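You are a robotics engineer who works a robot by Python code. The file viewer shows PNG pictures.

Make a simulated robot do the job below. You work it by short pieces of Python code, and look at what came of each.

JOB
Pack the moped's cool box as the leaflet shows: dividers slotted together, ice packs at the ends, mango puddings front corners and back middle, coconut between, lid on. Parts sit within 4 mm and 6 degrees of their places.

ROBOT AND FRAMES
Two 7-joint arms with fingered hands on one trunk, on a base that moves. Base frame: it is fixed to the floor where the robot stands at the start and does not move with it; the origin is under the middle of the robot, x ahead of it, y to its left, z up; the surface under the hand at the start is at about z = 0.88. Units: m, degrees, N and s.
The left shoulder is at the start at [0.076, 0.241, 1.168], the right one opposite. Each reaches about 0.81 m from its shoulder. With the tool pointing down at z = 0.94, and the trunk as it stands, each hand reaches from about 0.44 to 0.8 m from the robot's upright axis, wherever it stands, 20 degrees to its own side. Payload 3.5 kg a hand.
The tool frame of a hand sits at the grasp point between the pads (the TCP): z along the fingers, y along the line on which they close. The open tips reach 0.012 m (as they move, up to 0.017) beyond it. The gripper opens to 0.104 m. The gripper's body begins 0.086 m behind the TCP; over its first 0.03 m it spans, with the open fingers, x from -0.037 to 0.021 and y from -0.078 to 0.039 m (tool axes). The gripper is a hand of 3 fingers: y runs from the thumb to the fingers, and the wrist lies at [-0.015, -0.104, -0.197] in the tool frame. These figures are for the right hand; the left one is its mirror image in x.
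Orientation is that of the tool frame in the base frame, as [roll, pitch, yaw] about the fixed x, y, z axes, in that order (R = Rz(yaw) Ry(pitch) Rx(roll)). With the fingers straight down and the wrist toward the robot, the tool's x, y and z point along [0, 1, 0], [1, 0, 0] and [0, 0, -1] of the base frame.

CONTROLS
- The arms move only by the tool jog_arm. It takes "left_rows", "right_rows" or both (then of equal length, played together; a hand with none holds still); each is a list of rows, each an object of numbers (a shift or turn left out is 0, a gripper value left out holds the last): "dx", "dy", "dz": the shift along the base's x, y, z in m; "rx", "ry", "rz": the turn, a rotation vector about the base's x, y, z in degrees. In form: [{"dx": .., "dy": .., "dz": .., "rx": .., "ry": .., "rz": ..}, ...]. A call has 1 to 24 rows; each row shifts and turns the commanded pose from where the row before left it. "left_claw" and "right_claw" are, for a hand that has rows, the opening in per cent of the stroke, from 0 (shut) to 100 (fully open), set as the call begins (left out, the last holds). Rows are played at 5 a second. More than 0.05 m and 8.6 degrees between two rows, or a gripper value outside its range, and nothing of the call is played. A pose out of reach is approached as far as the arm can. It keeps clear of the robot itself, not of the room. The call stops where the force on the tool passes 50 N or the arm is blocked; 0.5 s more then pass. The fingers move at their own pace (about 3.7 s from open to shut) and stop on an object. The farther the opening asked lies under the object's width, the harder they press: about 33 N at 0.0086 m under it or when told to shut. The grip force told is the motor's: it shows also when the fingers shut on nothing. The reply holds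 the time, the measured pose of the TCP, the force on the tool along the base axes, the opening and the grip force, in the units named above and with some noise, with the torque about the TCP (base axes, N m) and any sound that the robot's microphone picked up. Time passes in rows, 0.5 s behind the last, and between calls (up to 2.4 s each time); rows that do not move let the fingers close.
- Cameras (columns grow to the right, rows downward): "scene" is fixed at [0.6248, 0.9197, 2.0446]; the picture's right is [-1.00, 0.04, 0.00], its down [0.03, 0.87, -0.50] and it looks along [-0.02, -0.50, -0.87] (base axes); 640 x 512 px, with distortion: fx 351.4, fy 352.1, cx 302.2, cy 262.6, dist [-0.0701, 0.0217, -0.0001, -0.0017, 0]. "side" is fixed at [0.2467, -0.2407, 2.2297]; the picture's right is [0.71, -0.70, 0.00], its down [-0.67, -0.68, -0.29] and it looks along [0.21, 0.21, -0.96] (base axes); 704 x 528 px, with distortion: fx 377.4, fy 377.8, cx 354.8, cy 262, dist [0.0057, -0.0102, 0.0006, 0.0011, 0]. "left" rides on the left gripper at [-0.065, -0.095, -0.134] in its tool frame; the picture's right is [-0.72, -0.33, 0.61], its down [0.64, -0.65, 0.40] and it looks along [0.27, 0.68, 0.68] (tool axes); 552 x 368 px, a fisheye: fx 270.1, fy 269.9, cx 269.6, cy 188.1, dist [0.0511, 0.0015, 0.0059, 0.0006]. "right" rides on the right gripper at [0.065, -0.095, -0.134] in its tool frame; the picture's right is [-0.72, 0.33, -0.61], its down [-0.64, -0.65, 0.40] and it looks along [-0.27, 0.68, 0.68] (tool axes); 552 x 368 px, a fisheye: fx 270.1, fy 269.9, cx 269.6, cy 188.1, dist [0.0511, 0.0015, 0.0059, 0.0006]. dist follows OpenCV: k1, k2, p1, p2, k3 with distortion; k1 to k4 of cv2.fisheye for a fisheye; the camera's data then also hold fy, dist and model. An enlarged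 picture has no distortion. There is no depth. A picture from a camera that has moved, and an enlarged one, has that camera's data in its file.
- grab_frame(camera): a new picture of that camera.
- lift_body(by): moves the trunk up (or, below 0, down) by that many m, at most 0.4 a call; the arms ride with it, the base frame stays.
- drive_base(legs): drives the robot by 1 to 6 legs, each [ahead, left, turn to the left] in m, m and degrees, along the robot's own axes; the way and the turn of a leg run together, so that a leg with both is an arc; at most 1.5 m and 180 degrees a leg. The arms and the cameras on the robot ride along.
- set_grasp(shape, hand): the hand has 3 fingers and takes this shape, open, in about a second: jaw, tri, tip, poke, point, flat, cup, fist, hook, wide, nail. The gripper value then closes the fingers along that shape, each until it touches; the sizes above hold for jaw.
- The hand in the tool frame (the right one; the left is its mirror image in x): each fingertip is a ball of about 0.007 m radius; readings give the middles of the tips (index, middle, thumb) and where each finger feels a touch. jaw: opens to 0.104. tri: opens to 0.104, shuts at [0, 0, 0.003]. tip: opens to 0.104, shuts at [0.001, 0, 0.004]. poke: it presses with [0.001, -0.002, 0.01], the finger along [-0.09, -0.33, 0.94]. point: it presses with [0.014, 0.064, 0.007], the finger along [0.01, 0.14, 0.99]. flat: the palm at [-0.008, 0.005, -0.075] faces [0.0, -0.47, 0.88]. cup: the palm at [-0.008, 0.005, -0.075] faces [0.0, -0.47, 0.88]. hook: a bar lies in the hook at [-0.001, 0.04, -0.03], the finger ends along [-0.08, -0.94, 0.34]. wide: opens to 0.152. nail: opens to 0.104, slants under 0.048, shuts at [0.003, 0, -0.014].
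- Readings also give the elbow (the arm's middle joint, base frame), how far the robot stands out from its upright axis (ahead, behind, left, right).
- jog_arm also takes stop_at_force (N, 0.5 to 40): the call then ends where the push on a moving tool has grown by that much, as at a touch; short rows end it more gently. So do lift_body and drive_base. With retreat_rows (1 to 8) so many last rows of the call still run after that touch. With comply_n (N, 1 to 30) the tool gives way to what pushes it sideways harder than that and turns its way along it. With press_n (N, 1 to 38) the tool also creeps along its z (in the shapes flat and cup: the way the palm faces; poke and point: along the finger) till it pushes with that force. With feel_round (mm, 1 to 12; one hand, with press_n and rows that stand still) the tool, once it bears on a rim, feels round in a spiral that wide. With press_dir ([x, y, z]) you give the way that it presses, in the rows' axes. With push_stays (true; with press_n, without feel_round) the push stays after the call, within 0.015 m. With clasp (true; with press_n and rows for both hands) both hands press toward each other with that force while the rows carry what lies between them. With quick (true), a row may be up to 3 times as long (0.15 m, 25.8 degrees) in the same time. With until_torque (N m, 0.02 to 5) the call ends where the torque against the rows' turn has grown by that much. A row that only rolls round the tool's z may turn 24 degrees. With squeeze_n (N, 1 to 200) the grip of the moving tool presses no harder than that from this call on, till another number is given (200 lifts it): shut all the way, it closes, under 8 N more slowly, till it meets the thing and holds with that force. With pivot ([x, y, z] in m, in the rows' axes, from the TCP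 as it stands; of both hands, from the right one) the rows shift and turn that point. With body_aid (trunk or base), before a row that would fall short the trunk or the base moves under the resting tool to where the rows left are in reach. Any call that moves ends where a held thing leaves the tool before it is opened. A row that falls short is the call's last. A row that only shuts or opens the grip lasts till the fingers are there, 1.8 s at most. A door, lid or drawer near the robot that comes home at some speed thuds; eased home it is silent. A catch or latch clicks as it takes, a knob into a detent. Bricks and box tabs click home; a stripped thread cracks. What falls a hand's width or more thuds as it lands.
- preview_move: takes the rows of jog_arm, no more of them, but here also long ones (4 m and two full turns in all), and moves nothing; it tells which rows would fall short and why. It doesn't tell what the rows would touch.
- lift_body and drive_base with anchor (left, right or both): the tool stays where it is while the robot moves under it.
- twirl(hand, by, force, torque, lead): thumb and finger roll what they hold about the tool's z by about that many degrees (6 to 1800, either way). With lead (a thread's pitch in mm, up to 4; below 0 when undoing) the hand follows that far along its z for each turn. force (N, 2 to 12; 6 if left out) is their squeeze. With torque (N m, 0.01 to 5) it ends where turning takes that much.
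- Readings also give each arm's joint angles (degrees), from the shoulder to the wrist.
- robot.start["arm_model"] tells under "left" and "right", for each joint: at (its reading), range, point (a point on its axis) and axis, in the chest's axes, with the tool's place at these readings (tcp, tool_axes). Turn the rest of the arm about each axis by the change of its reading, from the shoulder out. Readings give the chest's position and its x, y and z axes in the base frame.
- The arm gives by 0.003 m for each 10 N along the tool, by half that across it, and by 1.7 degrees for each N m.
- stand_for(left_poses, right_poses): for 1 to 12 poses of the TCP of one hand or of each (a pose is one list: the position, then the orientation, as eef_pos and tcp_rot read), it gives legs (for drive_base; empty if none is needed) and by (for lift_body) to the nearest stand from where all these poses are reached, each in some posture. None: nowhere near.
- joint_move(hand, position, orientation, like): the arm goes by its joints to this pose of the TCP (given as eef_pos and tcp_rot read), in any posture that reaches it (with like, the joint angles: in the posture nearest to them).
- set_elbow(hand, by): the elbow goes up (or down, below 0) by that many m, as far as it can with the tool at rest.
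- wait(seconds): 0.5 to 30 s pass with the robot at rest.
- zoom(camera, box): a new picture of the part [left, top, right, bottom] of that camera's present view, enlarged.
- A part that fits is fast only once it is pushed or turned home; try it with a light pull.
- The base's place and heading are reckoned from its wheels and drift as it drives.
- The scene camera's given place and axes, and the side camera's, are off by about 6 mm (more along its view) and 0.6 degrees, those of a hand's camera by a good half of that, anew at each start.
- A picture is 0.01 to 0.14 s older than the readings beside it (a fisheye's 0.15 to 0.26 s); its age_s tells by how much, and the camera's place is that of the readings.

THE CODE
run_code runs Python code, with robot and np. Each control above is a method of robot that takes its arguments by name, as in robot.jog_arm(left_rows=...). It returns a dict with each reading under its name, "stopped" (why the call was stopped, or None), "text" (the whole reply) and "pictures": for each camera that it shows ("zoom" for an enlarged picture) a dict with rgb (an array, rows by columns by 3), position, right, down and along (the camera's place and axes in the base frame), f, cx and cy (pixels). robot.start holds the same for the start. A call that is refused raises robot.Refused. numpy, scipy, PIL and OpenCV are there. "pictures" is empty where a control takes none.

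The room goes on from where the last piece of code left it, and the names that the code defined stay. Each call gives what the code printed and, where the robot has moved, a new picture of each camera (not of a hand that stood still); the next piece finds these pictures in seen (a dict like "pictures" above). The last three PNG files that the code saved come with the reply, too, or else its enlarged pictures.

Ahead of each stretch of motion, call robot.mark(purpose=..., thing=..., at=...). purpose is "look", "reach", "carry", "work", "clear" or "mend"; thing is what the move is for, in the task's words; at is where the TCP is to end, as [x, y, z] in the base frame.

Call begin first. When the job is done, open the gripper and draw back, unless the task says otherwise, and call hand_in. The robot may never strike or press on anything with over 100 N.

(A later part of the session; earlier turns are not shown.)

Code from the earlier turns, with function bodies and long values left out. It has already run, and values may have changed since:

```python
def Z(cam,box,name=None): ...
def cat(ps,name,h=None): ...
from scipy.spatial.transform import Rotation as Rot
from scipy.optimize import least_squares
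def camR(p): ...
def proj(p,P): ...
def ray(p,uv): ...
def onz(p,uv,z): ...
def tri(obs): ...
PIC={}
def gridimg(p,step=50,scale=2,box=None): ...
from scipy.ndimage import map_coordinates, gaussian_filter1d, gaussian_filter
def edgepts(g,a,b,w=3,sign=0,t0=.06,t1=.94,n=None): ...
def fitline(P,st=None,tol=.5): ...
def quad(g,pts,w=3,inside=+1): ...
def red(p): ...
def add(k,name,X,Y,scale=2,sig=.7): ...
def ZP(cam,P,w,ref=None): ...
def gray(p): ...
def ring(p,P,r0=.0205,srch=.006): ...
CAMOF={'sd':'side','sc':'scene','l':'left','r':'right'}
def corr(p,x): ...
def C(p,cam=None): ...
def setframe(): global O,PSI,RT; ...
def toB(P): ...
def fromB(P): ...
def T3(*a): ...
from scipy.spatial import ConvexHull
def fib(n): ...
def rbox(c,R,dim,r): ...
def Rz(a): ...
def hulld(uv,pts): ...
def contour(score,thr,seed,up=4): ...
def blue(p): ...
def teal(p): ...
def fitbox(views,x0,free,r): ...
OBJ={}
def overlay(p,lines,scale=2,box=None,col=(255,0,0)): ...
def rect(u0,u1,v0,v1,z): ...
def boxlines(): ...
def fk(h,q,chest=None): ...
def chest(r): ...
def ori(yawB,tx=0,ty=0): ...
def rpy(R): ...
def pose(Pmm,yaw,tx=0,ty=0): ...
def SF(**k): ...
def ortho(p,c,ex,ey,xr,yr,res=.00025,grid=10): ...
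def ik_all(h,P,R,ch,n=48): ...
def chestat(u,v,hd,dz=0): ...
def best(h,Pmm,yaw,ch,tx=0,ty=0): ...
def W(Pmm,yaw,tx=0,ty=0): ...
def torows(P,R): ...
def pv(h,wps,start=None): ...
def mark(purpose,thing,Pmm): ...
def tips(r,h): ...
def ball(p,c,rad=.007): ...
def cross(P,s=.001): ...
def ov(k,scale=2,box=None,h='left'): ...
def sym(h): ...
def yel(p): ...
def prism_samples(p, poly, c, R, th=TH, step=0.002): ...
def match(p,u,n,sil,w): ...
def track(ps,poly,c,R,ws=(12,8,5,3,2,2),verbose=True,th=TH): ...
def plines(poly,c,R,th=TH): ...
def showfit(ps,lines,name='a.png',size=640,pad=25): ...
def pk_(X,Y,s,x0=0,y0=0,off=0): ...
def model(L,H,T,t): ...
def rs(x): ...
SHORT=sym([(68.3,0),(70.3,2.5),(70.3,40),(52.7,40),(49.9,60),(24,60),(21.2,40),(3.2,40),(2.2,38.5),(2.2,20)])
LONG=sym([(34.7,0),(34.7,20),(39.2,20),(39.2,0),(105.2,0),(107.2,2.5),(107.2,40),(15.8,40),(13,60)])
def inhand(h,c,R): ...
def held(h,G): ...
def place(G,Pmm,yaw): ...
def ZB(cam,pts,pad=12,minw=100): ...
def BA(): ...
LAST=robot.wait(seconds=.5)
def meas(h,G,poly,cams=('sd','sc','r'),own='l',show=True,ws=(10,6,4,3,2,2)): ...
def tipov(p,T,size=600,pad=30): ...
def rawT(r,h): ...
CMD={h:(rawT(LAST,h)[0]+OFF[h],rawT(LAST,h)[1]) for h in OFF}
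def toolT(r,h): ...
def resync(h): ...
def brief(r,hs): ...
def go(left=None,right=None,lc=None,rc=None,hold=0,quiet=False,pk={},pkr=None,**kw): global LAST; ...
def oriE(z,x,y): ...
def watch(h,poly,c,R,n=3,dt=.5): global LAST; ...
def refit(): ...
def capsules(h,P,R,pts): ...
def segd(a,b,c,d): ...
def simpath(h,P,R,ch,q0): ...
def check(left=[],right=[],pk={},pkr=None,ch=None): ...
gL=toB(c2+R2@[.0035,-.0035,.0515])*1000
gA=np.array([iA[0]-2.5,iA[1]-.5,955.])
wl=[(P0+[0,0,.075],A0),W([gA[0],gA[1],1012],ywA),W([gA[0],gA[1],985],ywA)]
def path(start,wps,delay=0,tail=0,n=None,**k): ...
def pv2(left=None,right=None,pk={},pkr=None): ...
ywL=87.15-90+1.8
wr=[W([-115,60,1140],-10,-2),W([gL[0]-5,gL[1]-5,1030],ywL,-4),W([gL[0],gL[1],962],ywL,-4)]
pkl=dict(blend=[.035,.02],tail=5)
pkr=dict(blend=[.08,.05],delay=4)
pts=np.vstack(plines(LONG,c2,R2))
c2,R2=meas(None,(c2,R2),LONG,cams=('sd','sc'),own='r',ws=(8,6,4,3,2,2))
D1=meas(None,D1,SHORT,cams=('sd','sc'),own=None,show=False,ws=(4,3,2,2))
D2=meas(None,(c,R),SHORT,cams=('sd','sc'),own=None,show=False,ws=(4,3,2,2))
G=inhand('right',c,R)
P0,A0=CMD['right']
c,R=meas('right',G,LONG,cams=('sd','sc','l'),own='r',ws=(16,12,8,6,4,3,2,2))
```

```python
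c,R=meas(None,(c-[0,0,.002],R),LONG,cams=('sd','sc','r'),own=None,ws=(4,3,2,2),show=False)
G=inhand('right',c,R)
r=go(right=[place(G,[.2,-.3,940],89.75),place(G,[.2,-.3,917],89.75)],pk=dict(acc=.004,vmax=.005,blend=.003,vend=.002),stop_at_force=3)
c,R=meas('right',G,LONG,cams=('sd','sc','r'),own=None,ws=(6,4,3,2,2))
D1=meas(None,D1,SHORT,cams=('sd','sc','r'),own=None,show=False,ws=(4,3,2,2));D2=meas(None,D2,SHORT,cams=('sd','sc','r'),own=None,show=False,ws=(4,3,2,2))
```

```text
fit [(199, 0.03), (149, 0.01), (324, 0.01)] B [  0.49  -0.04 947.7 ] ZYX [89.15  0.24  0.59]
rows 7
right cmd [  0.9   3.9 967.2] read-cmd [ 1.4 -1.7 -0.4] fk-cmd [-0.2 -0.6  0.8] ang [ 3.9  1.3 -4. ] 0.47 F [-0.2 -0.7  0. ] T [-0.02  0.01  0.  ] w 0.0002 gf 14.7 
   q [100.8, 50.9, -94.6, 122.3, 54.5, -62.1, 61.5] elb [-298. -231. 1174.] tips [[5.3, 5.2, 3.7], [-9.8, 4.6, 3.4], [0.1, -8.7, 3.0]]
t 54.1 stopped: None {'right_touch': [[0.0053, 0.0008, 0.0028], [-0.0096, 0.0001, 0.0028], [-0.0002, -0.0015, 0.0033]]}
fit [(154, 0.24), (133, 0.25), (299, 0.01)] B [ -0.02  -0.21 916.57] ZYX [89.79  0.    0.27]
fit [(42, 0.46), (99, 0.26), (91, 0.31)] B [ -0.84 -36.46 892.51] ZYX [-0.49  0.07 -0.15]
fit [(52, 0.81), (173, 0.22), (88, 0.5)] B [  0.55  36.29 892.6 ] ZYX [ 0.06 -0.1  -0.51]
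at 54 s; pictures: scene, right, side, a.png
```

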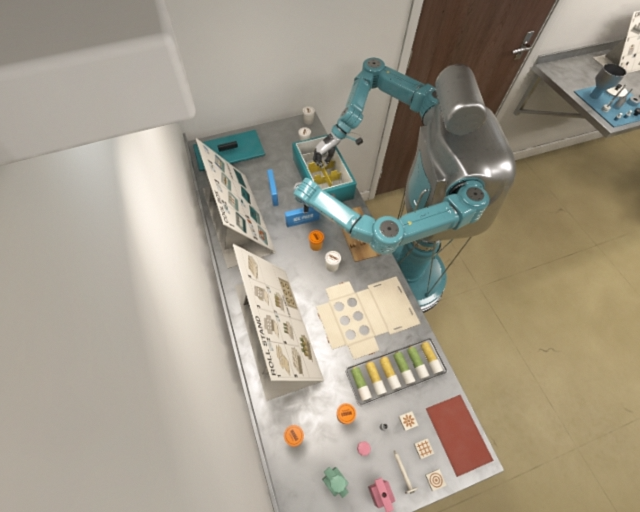

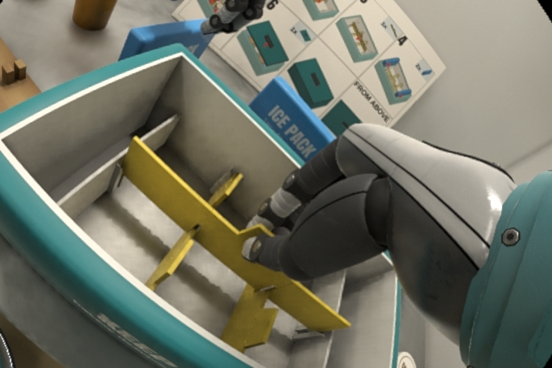

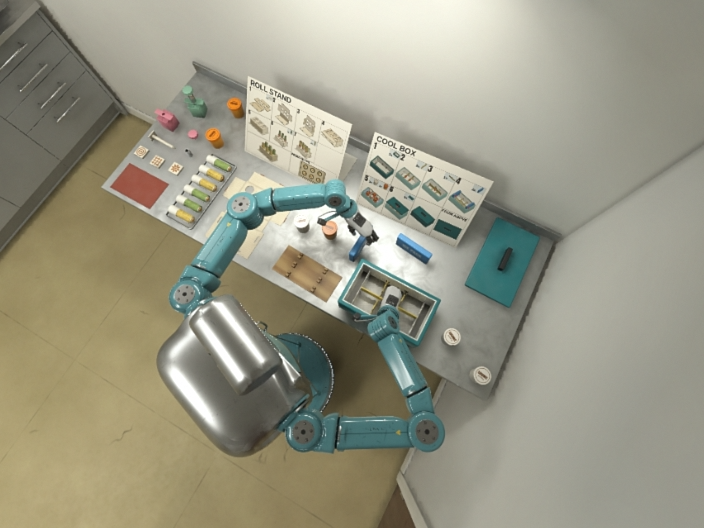

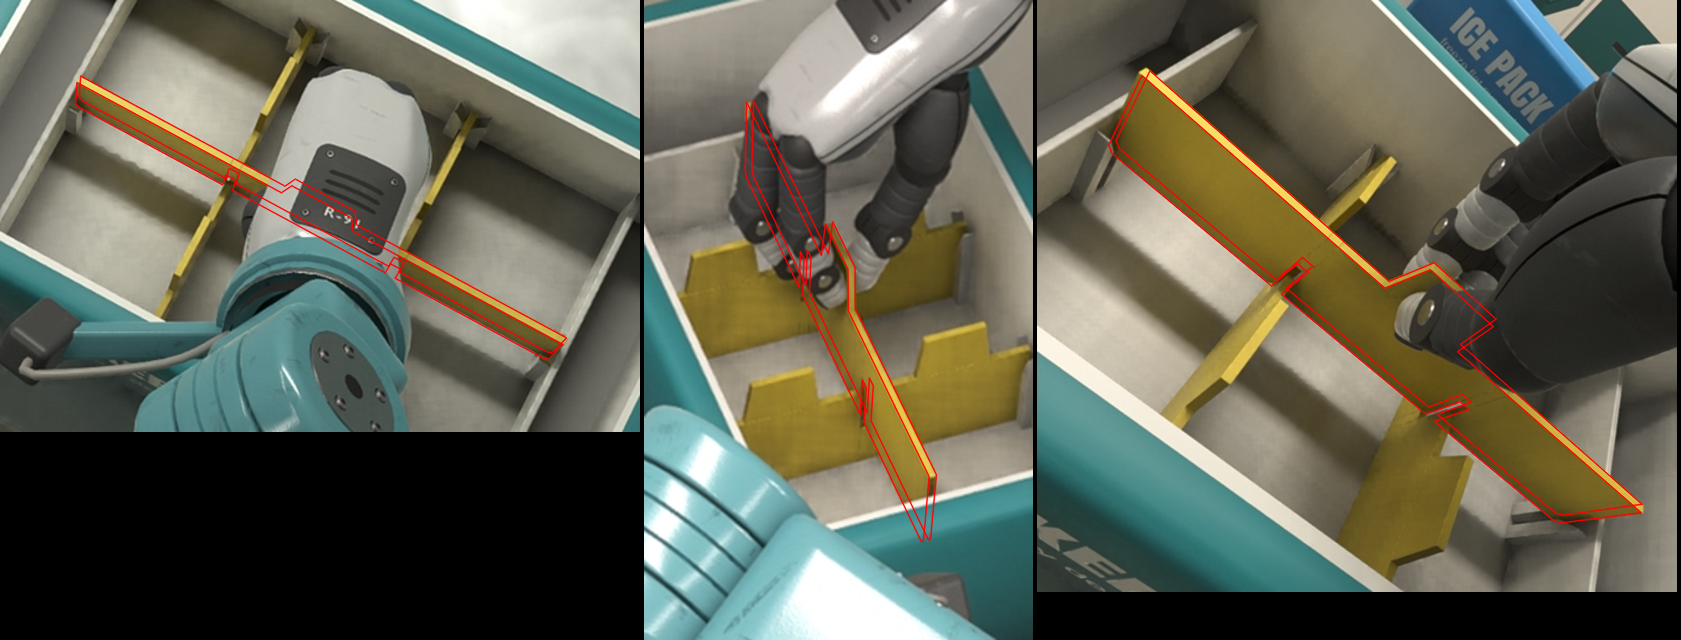

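```python
G=inhand('right',c,R);P0,A0=CMD['right']
mark('work','long divider',toB(P0)*1000-[0,0,25])
r=go(right=[(P0-[0,0,.0255],A0)],pk=dict(acc=.003,vmax=.004,vend=.002,v0=.002),stop_at_force=5)
c,R=meas('right',G,LONG,cams=('sd','sc','r'),own=None,ws=(6,4,3,2,2))
```

```text
rows 7
right cmd [  0.9   3.9 941.7] read-cmd [ 1.4 -0.6  1.7] fk-cmd [-0.1 -0.3  2.7] ang [ 3.9  1.1 -4.2] 0.21 F [-0.5 -0.3  1. ] T [ 0.03  0.02 -0.01] w 0.0002 gf 13.8 
   q [97.5, 50.7, -95.6, 121.9, 50.2, -60.5, 62.8] elb [-299. -235. 1158.] tips [[5.3, 5.2, 3.7], [-9.8, 4.6, 3.4], [0.1, -8.7, 3.0]]
t 55.8 stopped: None {'right_touch': [[0.0054, 0.0008, 0.0029], [-0.0103, -0.0006, 0.0033], [0.0009, -0.0022, 0.0038]]}
fit [(144, 0.0), (90, 0.24), (35, 0.26)] B [  0.22   1.2  892.4 ] ZYX [90.07 -0.31  0.52]
at 56 s; pictures: scene, right, side, a.png
```

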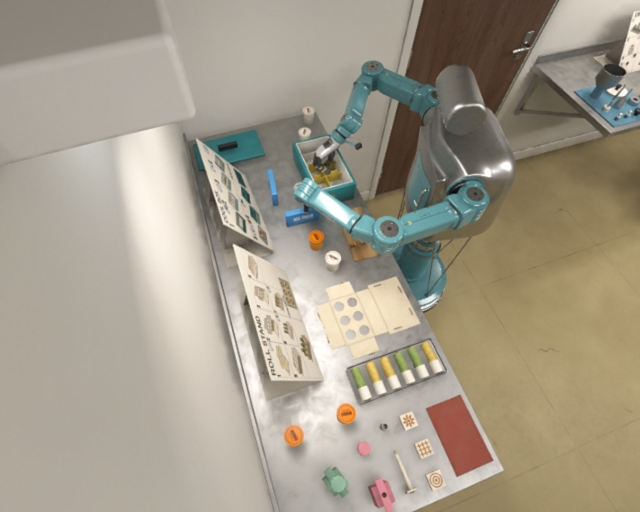

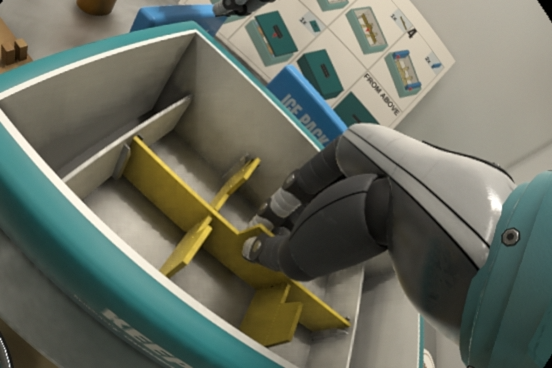

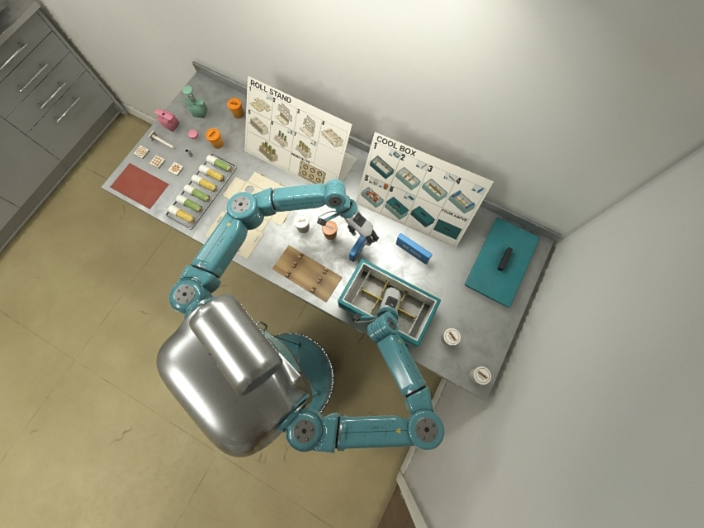

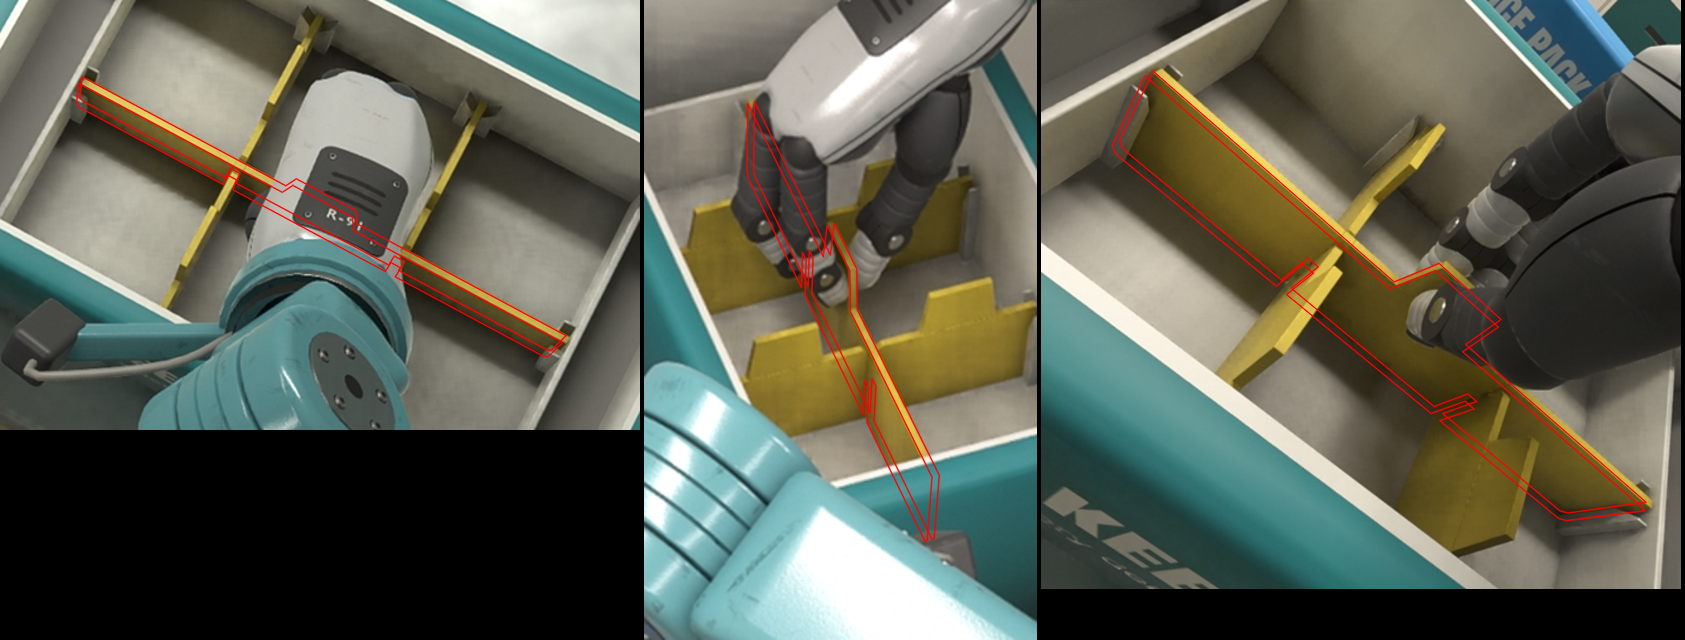

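```python
DL=(c,R)
def hullmatch(p,X,w,score,thr,key):
    if key not in p: p[key]=gaussian_filter(score(p),.7);p['LIN']=p['rgb'].astype(float)
    uv=proj(p,X);Hh=ConvexHull(uv);v=uv[Hh.vertices];v=np.vstack([v,v[:1]]);sl=np.linalg.norm(np.diff(v,axis=0),axis=1);S=np.r_[0,np.cumsum(sl)]
    ss=np.linspace(0,S[-1],220,endpoint=False);i=np.searchsorted(S,ss,'right')-1;t=(v[i+1]-v[i])/sl[i,None];u=v[i]+t*(ss-S[i])[:,None];n=np.c_[t[:,1],-t[:,0]]
    H,Wd=p['rgb'].shape[:2];k=(u[:,0]>w+3)&(u[:,1]>w+3)&(u[:,0]<Wd-w-3)&(u[:,1]<H-w-3);u,n=u[k],n[k]
    s=np.arange(-w-3.5,w+3.51,.25);q=u[:,None]+s[None,:,None]*n[:,None];smp=lambda g:map_coordinates(g,[q[...,1],q[...,0]],order=1,mode='nearest')
    I=np.stack([smp(p['LIN'][...,k]) for k in range(3)],-1);G=np.linalg.norm(gaussian_filter1d(I,3,axis=1,order=1),axis=2)*4;Y=smp(p[key])
    good=(np.roll(Y,11,1)>thr)&(np.roll(Y,-11,1)<thr)
    pk=(G>=np.roll(G,1,1))&(G>=np.roll(G,-1,1))&good&(np.abs(s)<=w)&(G>4);sc_=np.where(pk,G*np.exp(-.5*(s/w)**2),0);ok=sc_.max(1)>0
    return (u+s[sc_.argmax(1)][:,None]*n)[ok]
def htrack(ps,shape,c,R,score,thr,key,ws=(10,6,4,3),extra=None,prior=(.005,.1)):
    ex=np.array(extra if extra is not None else [],float)
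    for w in ws:
        M=[hullmatch(p,shape(*ex)@R.T+c,w,score,thr,key) for p in ps]
        def rs(x):
            X=shape(*(ex+x[6:]))@(Rot.from_rotvec(x[3:6]/100).as_matrix()@R).T+c+x[:3]/1000
            return [hulld(proj(p,X),m) if len(m) else np.zeros(0) for p,m in zip(ps,M)]
        o=least_squares(lambda x:np.concatenate(rs(x)+[x[:3]/1000/prior[0],x[3:6]/100/prior[1],x[6:]/3]),np.zeros(6+len(ex)),loss='cauchy',f_scale=max(.6,w/4))
        e=rs(o.x);c=c+o.x[:3]/1000;R=Rot.from_rotvec(o.x[3:6]/100).as_matrix()@R;ex=ex+o.x[6:]
    print('fit',[(len(a),float(np.median(np.abs(a)).round(2))) for a in e if len(a)],'B',(toB(c)*1000).round(2),'ZYX',Rot.from_matrix(RT.T@R).as_euler('ZYX',degrees=True).round(2),ex.round(2))
    return c,R
SPH=fib(120)
def ICE(L=137.5,T=21.8,H=77.5,r=4.): return rbox(np.zeros(3),np.eye(3),np.array([L,T,H])/1000,r/1000)
def hlines(p,X):
    v=ConvexHull(proj(p,X)).vertices;return [X[np.r_[v,v[0]]]]
def showh(ps,X,name='a.png',size=640,pad=40):
    ims=[]
    for p in ps:
        uv=proj(p,X);H,Wd=p['rgb'].shape[:2]
        b=[int(max(0,uv[:,0].min()-pad)),int(max(0,uv[:,1].min()-pad)),int(min(Wd,uv[:,0].max()+pad)),int(min(H,uv[:,1].max()+pad))]
        ims.append(overlay(p,hlines(p,X),size/max(b[2]-b[0],b[3]-b[1]),b))
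    cat(ims,name)
def blue2(p): a=p['rgb'].astype(float);return (a[...,2]-a[...,1])/(a.mean(2)+15)
def mice(c,R,cams,name='a.png',**k):
    X=ICE()@R.T+c;ps=[C(ZB(CAMOF[s],X[::30])) for s in cams];c,R=htrack(ps,ICE,c,R,blue2,.12,'BL',**k)
    if name: showh(ps[-3:],ICE()@R.T+c,name)
    return c,R
IA=mice(fromB(OBJ['iceA'][:3]/1000),Rz(PSI+OBJ['iceA'][3]),('sd','sc','l'),extra=[137.5,21.8,77.5,4])
IB=mice(fromB(OBJ['iceB'][:3]/1000),Rz(PSI+OBJ['iceB'][3]),('sd','sc','r'),'b.png',extra=[137.5,21.8,77.5,4])
```

```text
fit [(97, 0.12), (170, 0.38), (179, 0.23)] B [153.91 190.8  918.31] ZYX [-2.25  0.13 -0.77] [140.47  20.84  84.54   5.  ]
fit [(217, 0.22), (208, 0.62), (88, 0.23)] B [225.46  11.45 920.17] ZYX [82.24  0.22  2.12] [138.74  22.54  72.65   4.57]
at 56 s; pictures: a.png, b.png
```

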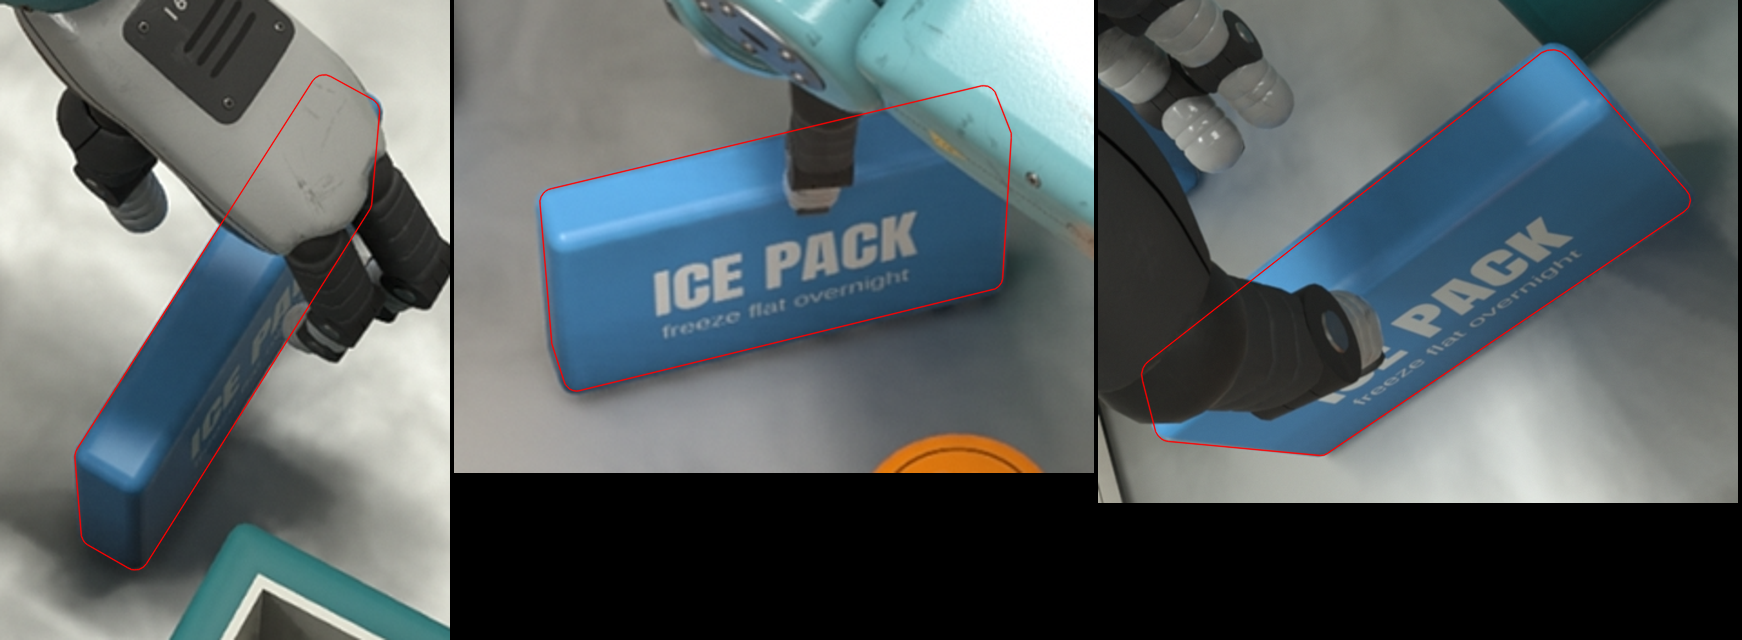

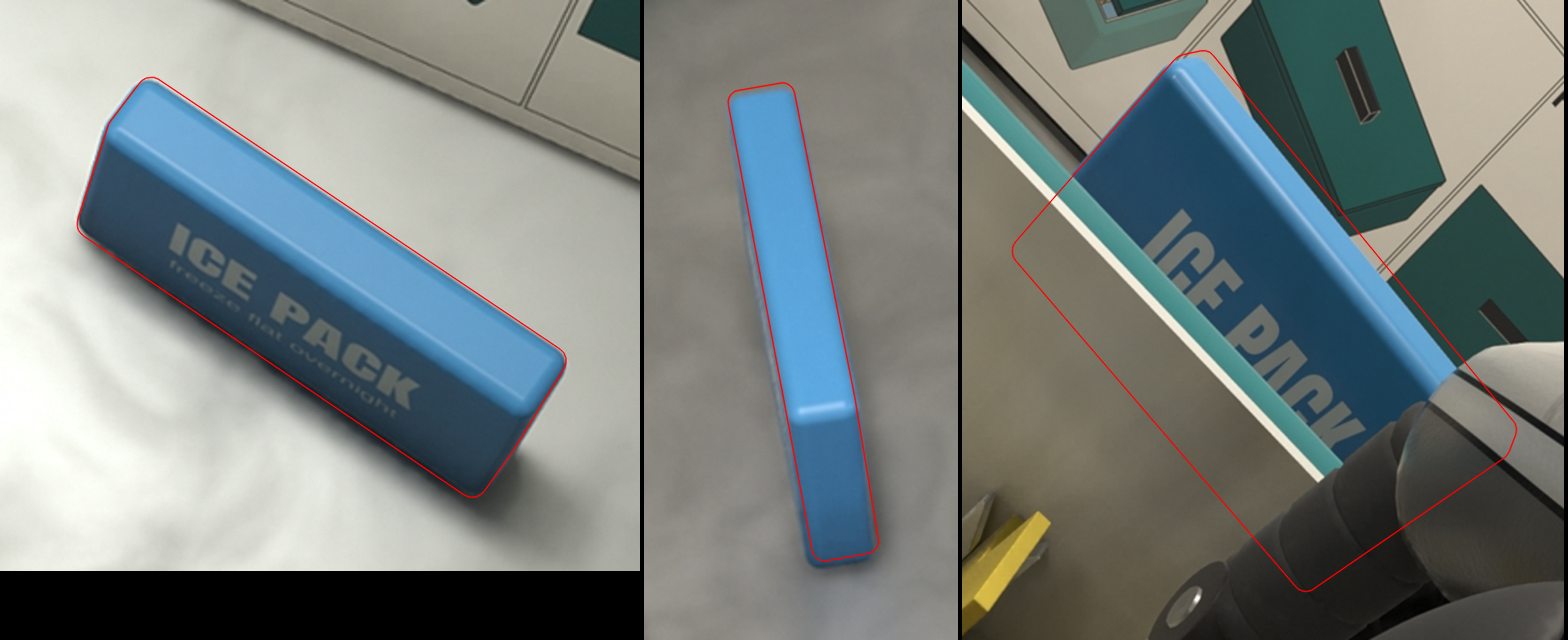

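```python
ICE.__defaults__=(137.4,21.6,78.,4.)
IA=(fromB([.1543,.191,.919]),Rz(PSI-2.25));IB=(fromB([.226,.0119,.919]),Rz(PSI+82.5))
gA=toB(IA[0]+IA[1]@[-.002,0,.0345])*1000;ywA=-92.25
gB=toB(IB[0]+IB[1]@[.002,0,.0345])*1000;ywB=-7.5
P0,A0=CMD['right']
wr=[(P0+[0,0,.075],A0),W([185,-50,1015],ywB,-2)];wl=[W(gA,ywA,-2)]
check(wl,wr,pk=dict(acc=.008,delay=5),pkr=dict(blend=.03))
pv2(wl,wr,dict(acc=.008,delay=5),dict(blend=.03))
```

```text
0 gap 141 (6, 6) wall 143 margins 47 22 elbows [  -7.  509. 1159.] [-299. -233. 1165.]
1 gap 139 (6, 6) wall 143 margins 47 22 elbows [  -7.  509. 1159.] [-299. -233. 1171.]
2 gap 136 (6, 6) wall 143 margins 47 22 elbows [  -7.  509. 1159.] [-300. -233. 1185.]
3 gap 136 (6, 6) wall 145 margins 47 23 elbows [  -7.  509. 1159.] [-300. -231. 1203.]
4 gap 130 (6, 6) wall 157 margins 47 33 elbows [  -7.  509. 1159.] [-280. -219. 1202.]
5 gap 131 (6, 6) wall 173 margins 47 44 elbows [  -7.  509. 1159.] [-258. -203. 1208.]
6 gap 139 (6, 6) wall 194 margins 48 49 elbows [  -7.  511. 1155.] [-234. -182. 1211.]
7 gap 132 (5, 8) wall 216 margins 48 48 elbows [  -7.  513. 1149.] [-214. -160. 1213.]
8 gap 130 (5, 8) wall 233 margins 48 48 elbows [  -8.  515. 1142.] [-201. -143. 1206.]
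9 gap 131 (5, 8) wall 241 margins 49 46 elbows [  -8.  516. 1139.] [-194. -135. 1203.]
9 ['every row is in reach']
at 56 s; pictures: scene, side
```

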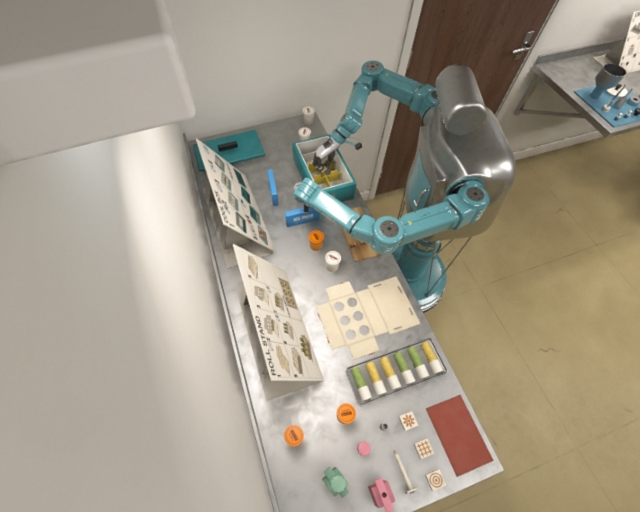

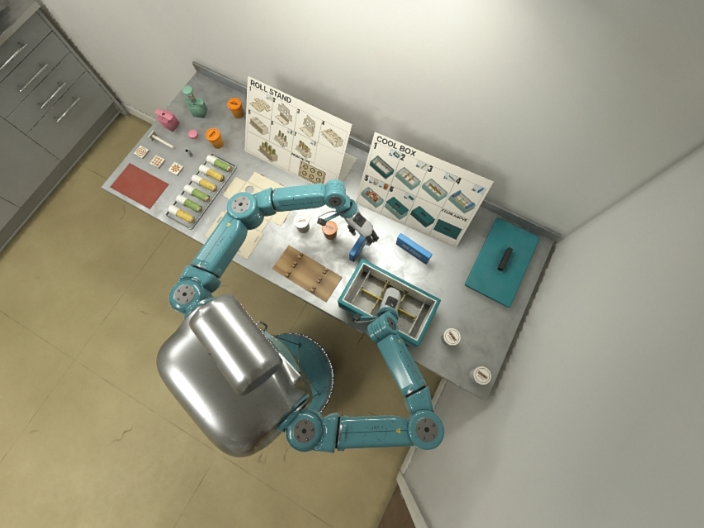

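```python
mark('clear','long divider',[185,-50,1015])
r=go(right=[],rc=18,hold=1,quiet=True)
mark('reach','ice pack',gA)
r=go(left=wl,right=wr,rc=40,pk=dict(acc=.008,delay=5),pkr=dict(blend=.03))
r=go(left=[],lc=0,hold=2,squeeze_n=14)
IA2=mice(*IA,('sd','sc','r','l'))
DL=meas(None,(fromB([0,0,.8923]),Rz(PSI+90)),LONG,cams=('sd','sc'),own=None,ws=(4,3,2,2),show=False)
```

```text
rows 9
left cmd [152.3 191.1 953.5] read-cmd [-0.1  0.4 -0.3] fk-cmd [-1.1 -0.2 -0.2] ang [-91.9   0.2  -1.9] 0.43 F [0.2 1.1 0. ] T [ 0.01 -0.   -0.03] w 0.0412 gf 0.1 
   q [92.4, 26.5, -82.2, 67.8, 106.8, -60.8, -40.8] elb [  -7.  520. 1142.] tips [[-6.4, 29.8, 4.5], [11.0, 29.3, 4.2], [-0.1, -29.8, 3.1]]
right cmd [ 185.  -50. 1015.] read-cmd [-0.1  0.6  1.6] fk-cmd [-0.5 -0.2  1.3] ang [-7.6  0.1 -1.9] 0.17 F [-0.5  0.9  0.3] T [-0.01  0.    0.03] w 0.0405 gf 0.0 
   q [103.8, 23.5, -90.4, 63.9, 71.1, -60.6, 37.1] elb [-195. -135. 1191.] tips [[6.2, 28.0, 4.7], [-11.3, 27.5, 4.7], [-1.0, -28.9, 2.6]]
t 59.5 stopped: None {}
rows 2
left cmd [152.3 191.1 953.5] read-cmd [-0.1  0.5 -0.8] fk-cmd [-1.6 -0.2 -0.4] ang [-91.9   0.2  -1.9] 0.43 F [0.  0.  0.2] T [-0.03 -0.01  0.01] w 0.0198 gf 13.3 
   q [92.4, 26.5, -82.2, 67.8, 106.9, -60.9, -40.8] elb [  -7.  520. 1142.] tips [[-5.6, 17.3, 4.6], [10.6, 17.1, 4.1], [0.5, -15.3, 3.4]]
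t 61.0 stopped: None {'left_touch': [[-0.0055, 0.0119, 0.0035], [0.0107, 0.0118, 0.0051], [0.0002, -0.0108, 0.0033]]}
fit [(91, 0.33), (134, 0.6), (27, 2.74), (162, 0.27)] B [154.82 190.57 918.81] ZYX [-1.94 -0.06  1.3 ] []
fit [(174, 0.01), (189, 0.01)] B [  0.17   0.07 892.75] ZYX [90.    0.04  0.15]
at 61 s; pictures: scene, right, left, side, a.png
```

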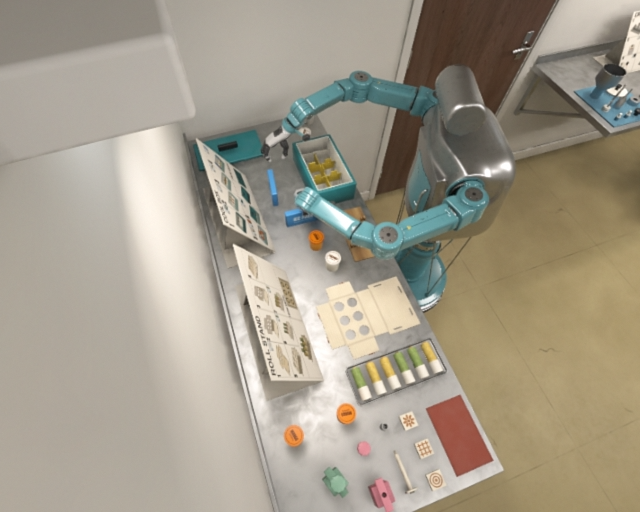

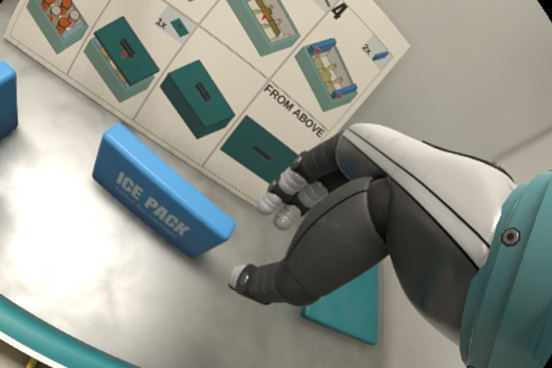

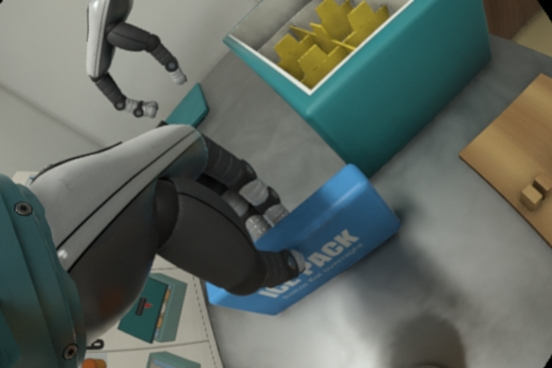

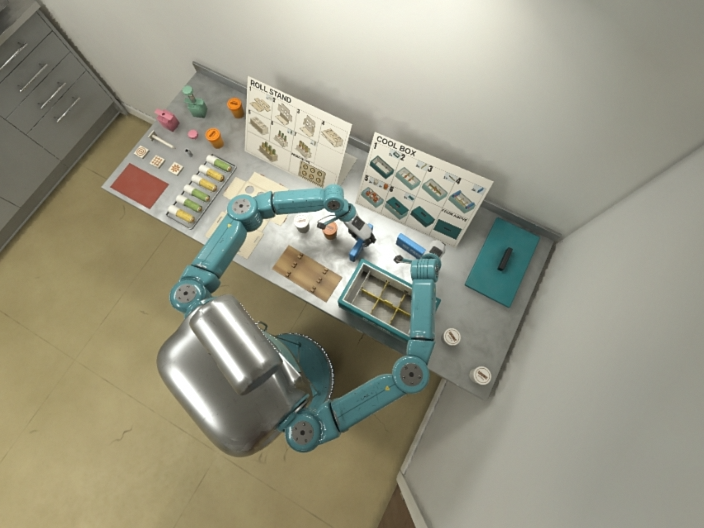

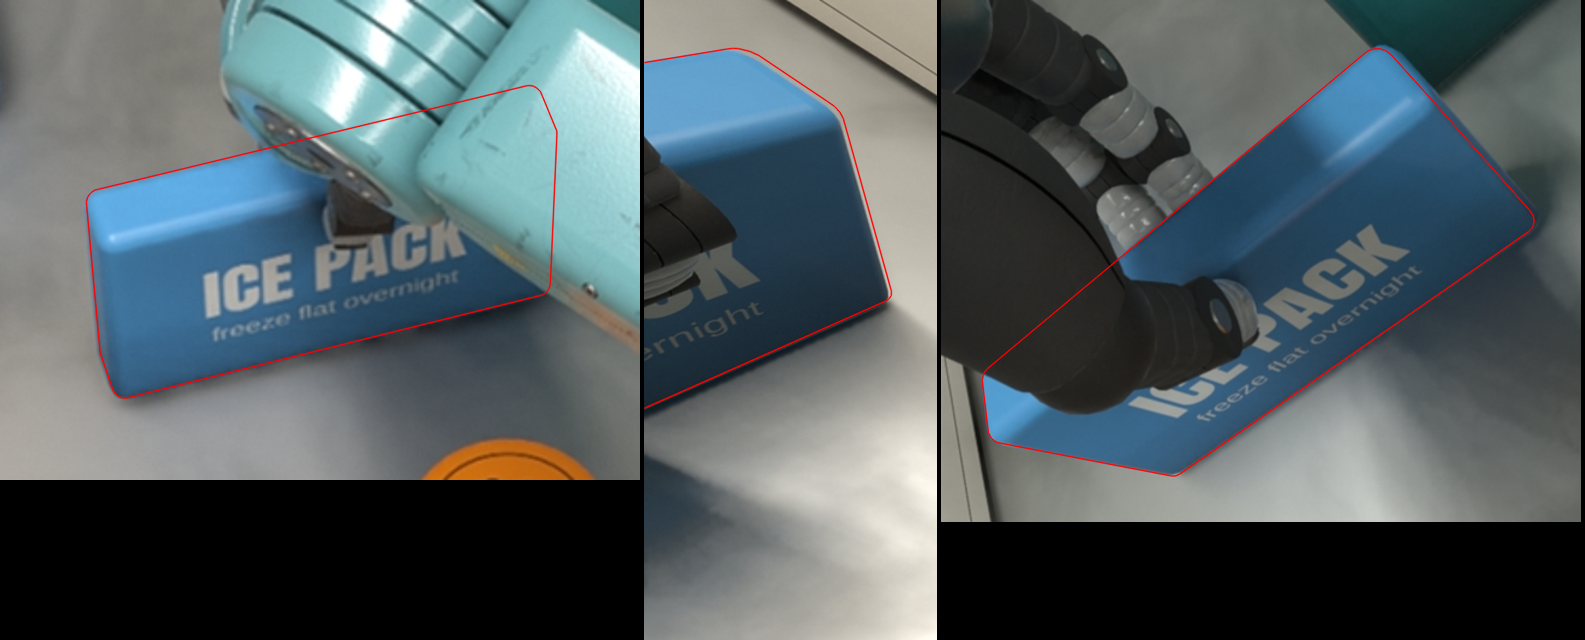

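```python
G=inhand('left',*IA2);P0,A0=CMD['left']
mark('carry','ice pack',[-2,124,995])
r=go(left=[(P0+[0,0,.118],A0),place(G,[0,124,1036],0),place(G,[0,124,1026],0)],pk=dict(blend=[.05,.009],acc=.011,v0=.002))
c,R=mice(*held('left',G),('sd','sc','l'))
cl,Rl=mice(c,R,('l',),None);cf,Rf=mice(c,R,('sd','sc'),None)
```

```text
rows 10
left cmd [  -2.5  125.2 1060.7] read-cmd [-0.6  0.1  1.8] fk-cmd [-0.   0.6  0.6] ang [-90.2   0.1  -3.4] 0.22 F [-0.6  1.1 -2.3] T [-0.02  0.01  0.  ] w 0.0198 gf 13.7 
   q [107.5, 26.1, -84.8, 100.9, 97.6, -56.9, 2.2] elb [  -8.  520. 1212.] tips [[-7.1, 16.5, 4.4], [10.6, 17.1, 4.1], [0.5, -15.3, 3.4]]
t 63.4 stopped: None {'left_touch': [[-0.0067, 0.0118, 0.0031], [0.0109, 0.0118, 0.0031], [0.0, -0.0104, 0.0026]]}
fit [(81, 0.18), (119, 0.21), (180, 0.61)] B [  -2.4   124.26 1027.1 ] ZYX [-0.12  0.16 -0.54] []
fit [(182, 0.43)] B [  -2.55  125.09 1028.48] ZYX [-0.26  0.45 -1.15] []
fit [(89, 0.54), (150, 0.23)] B [  -0.49  123.86 1026.21] ZYX [-0.69  0.53 -0.69] []
at 63 s; pictures: scene, left, side, a.png
```

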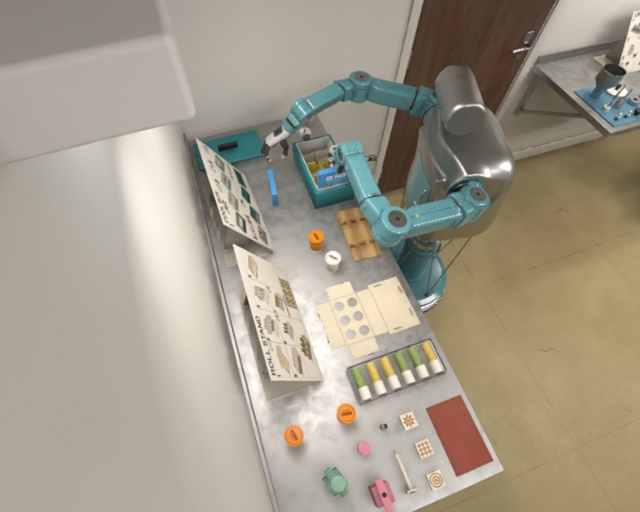

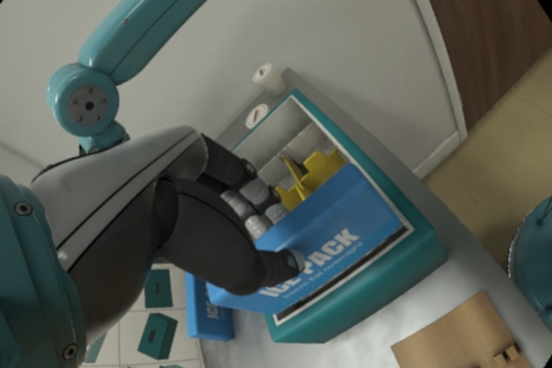

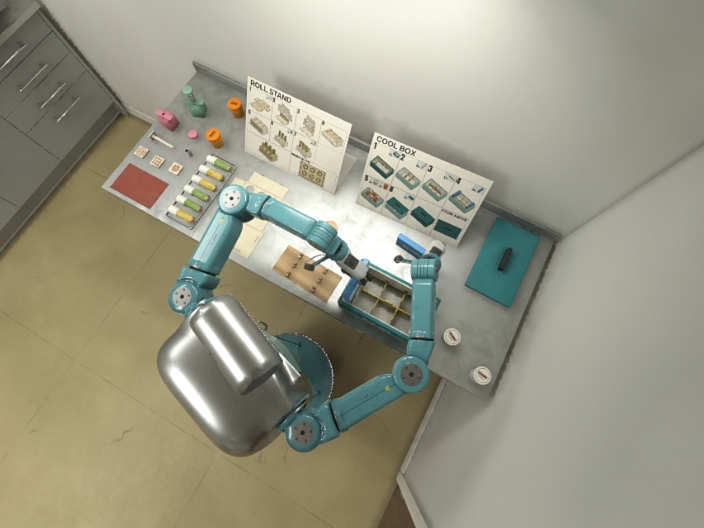

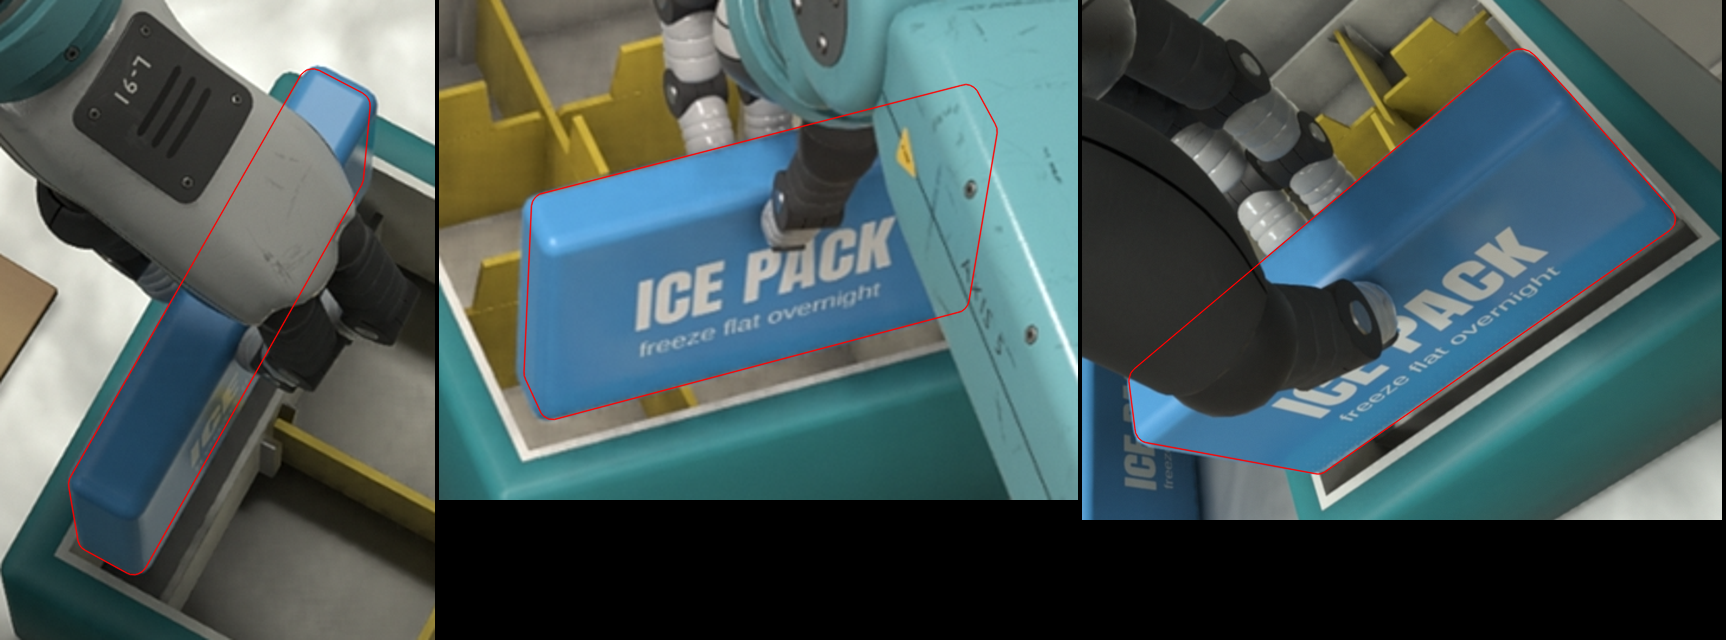

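```python
cf,Rf=mice(c,R,('sd','sc'),None,extra=[139.4])
ICE.__defaults__=(139.5,21.6,78.5,4.5)
cf,Rf=mice(cf,Rf,('sd','sc'),'b.png');cl,Rl=mice(c,R,('l',),None)
```

```text
fit [(97, 0.28), (149, 0.24)] B [  -1.24  123.93 1026.27] ZYX [-0.52  0.25 -0.74] [139.24]
fit [(96, 0.27), (149, 0.21)] B [  -1.22  124.02 1026.39] ZYX [-0.53  0.25 -0.64] []
fit [(182, 0.42)] B [  -1.57  124.03 1026.98] ZYX [-0.38  0.52 -0.46] []
at 63 s; pictures: b.png
```

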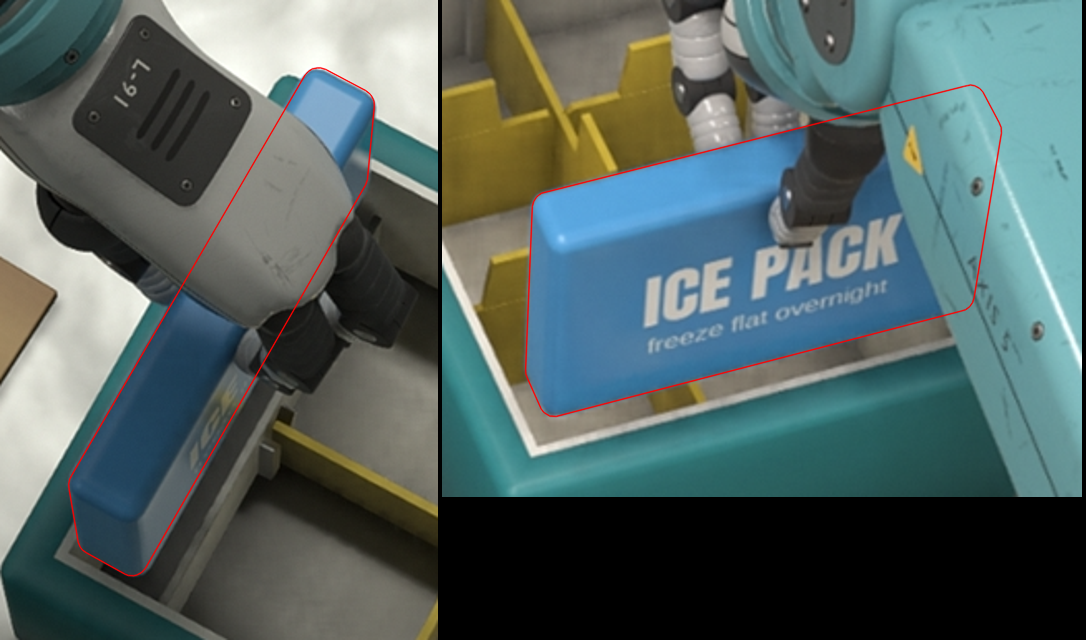

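```python
G=inhand('left',cf,Rf)
r=go(left=[place(G,[0,124,1020],0),place(G,[0,124.1,958.5],0)],pk=dict(acc=.004,vmax=.008,blend=.003,vend=.002),stop_at_force=2.5)
cf,Rf=mice(*held('left',G),('sd','sc','l'),ws=(5,4,3))
```

```text
RESYNC left [ -1.4348 124.8972 992.7907]
rows 10
left cmd [ -0.8 124.4 995.7] read-cmd [0. 0. 0.] fk-cmd [0.1 0.3 0.1] ang [-89.7   0.2  -2.9] 0.0 F [-0.2  0.4 -2. ] T [0.04 0.03 0.07] w 0.0192 gf 14.1 
   q [101.9, 26.4, -89.8, 102.7, 90.0, -51.0, 3.7] elb [  -6.  521. 1181.] tips [[-7.1, 16.5, 4.4], [10.6, 17.1, 4.1], [0.5, -15.3, 3.4]]
t 67.0 stopped: stopped in row 10 (left hand): the force on the tool changed by as much as was asked; the commanded pose now lies on the row's line, as far along as the tool got {'left_touch': [[-0.0072, 0.0127, 0.0029], [0.0103, 0.0121, 0.0027], [-0.0001, -0.0107, 0.0033]], 'stopped in row 10 (left hand)': "the force on the tool changed by as much as was asked; the commanded pose now lies on the row's line, as far along as the tool got"}
fit [(71, 0.22), (56, 0.72), (90, 0.8)] B [  0.34 120.84 961.51] ZYX [-0.39  1.76 -6.1 ] []
at 67 s; pictures: scene, left, side, a.png
```

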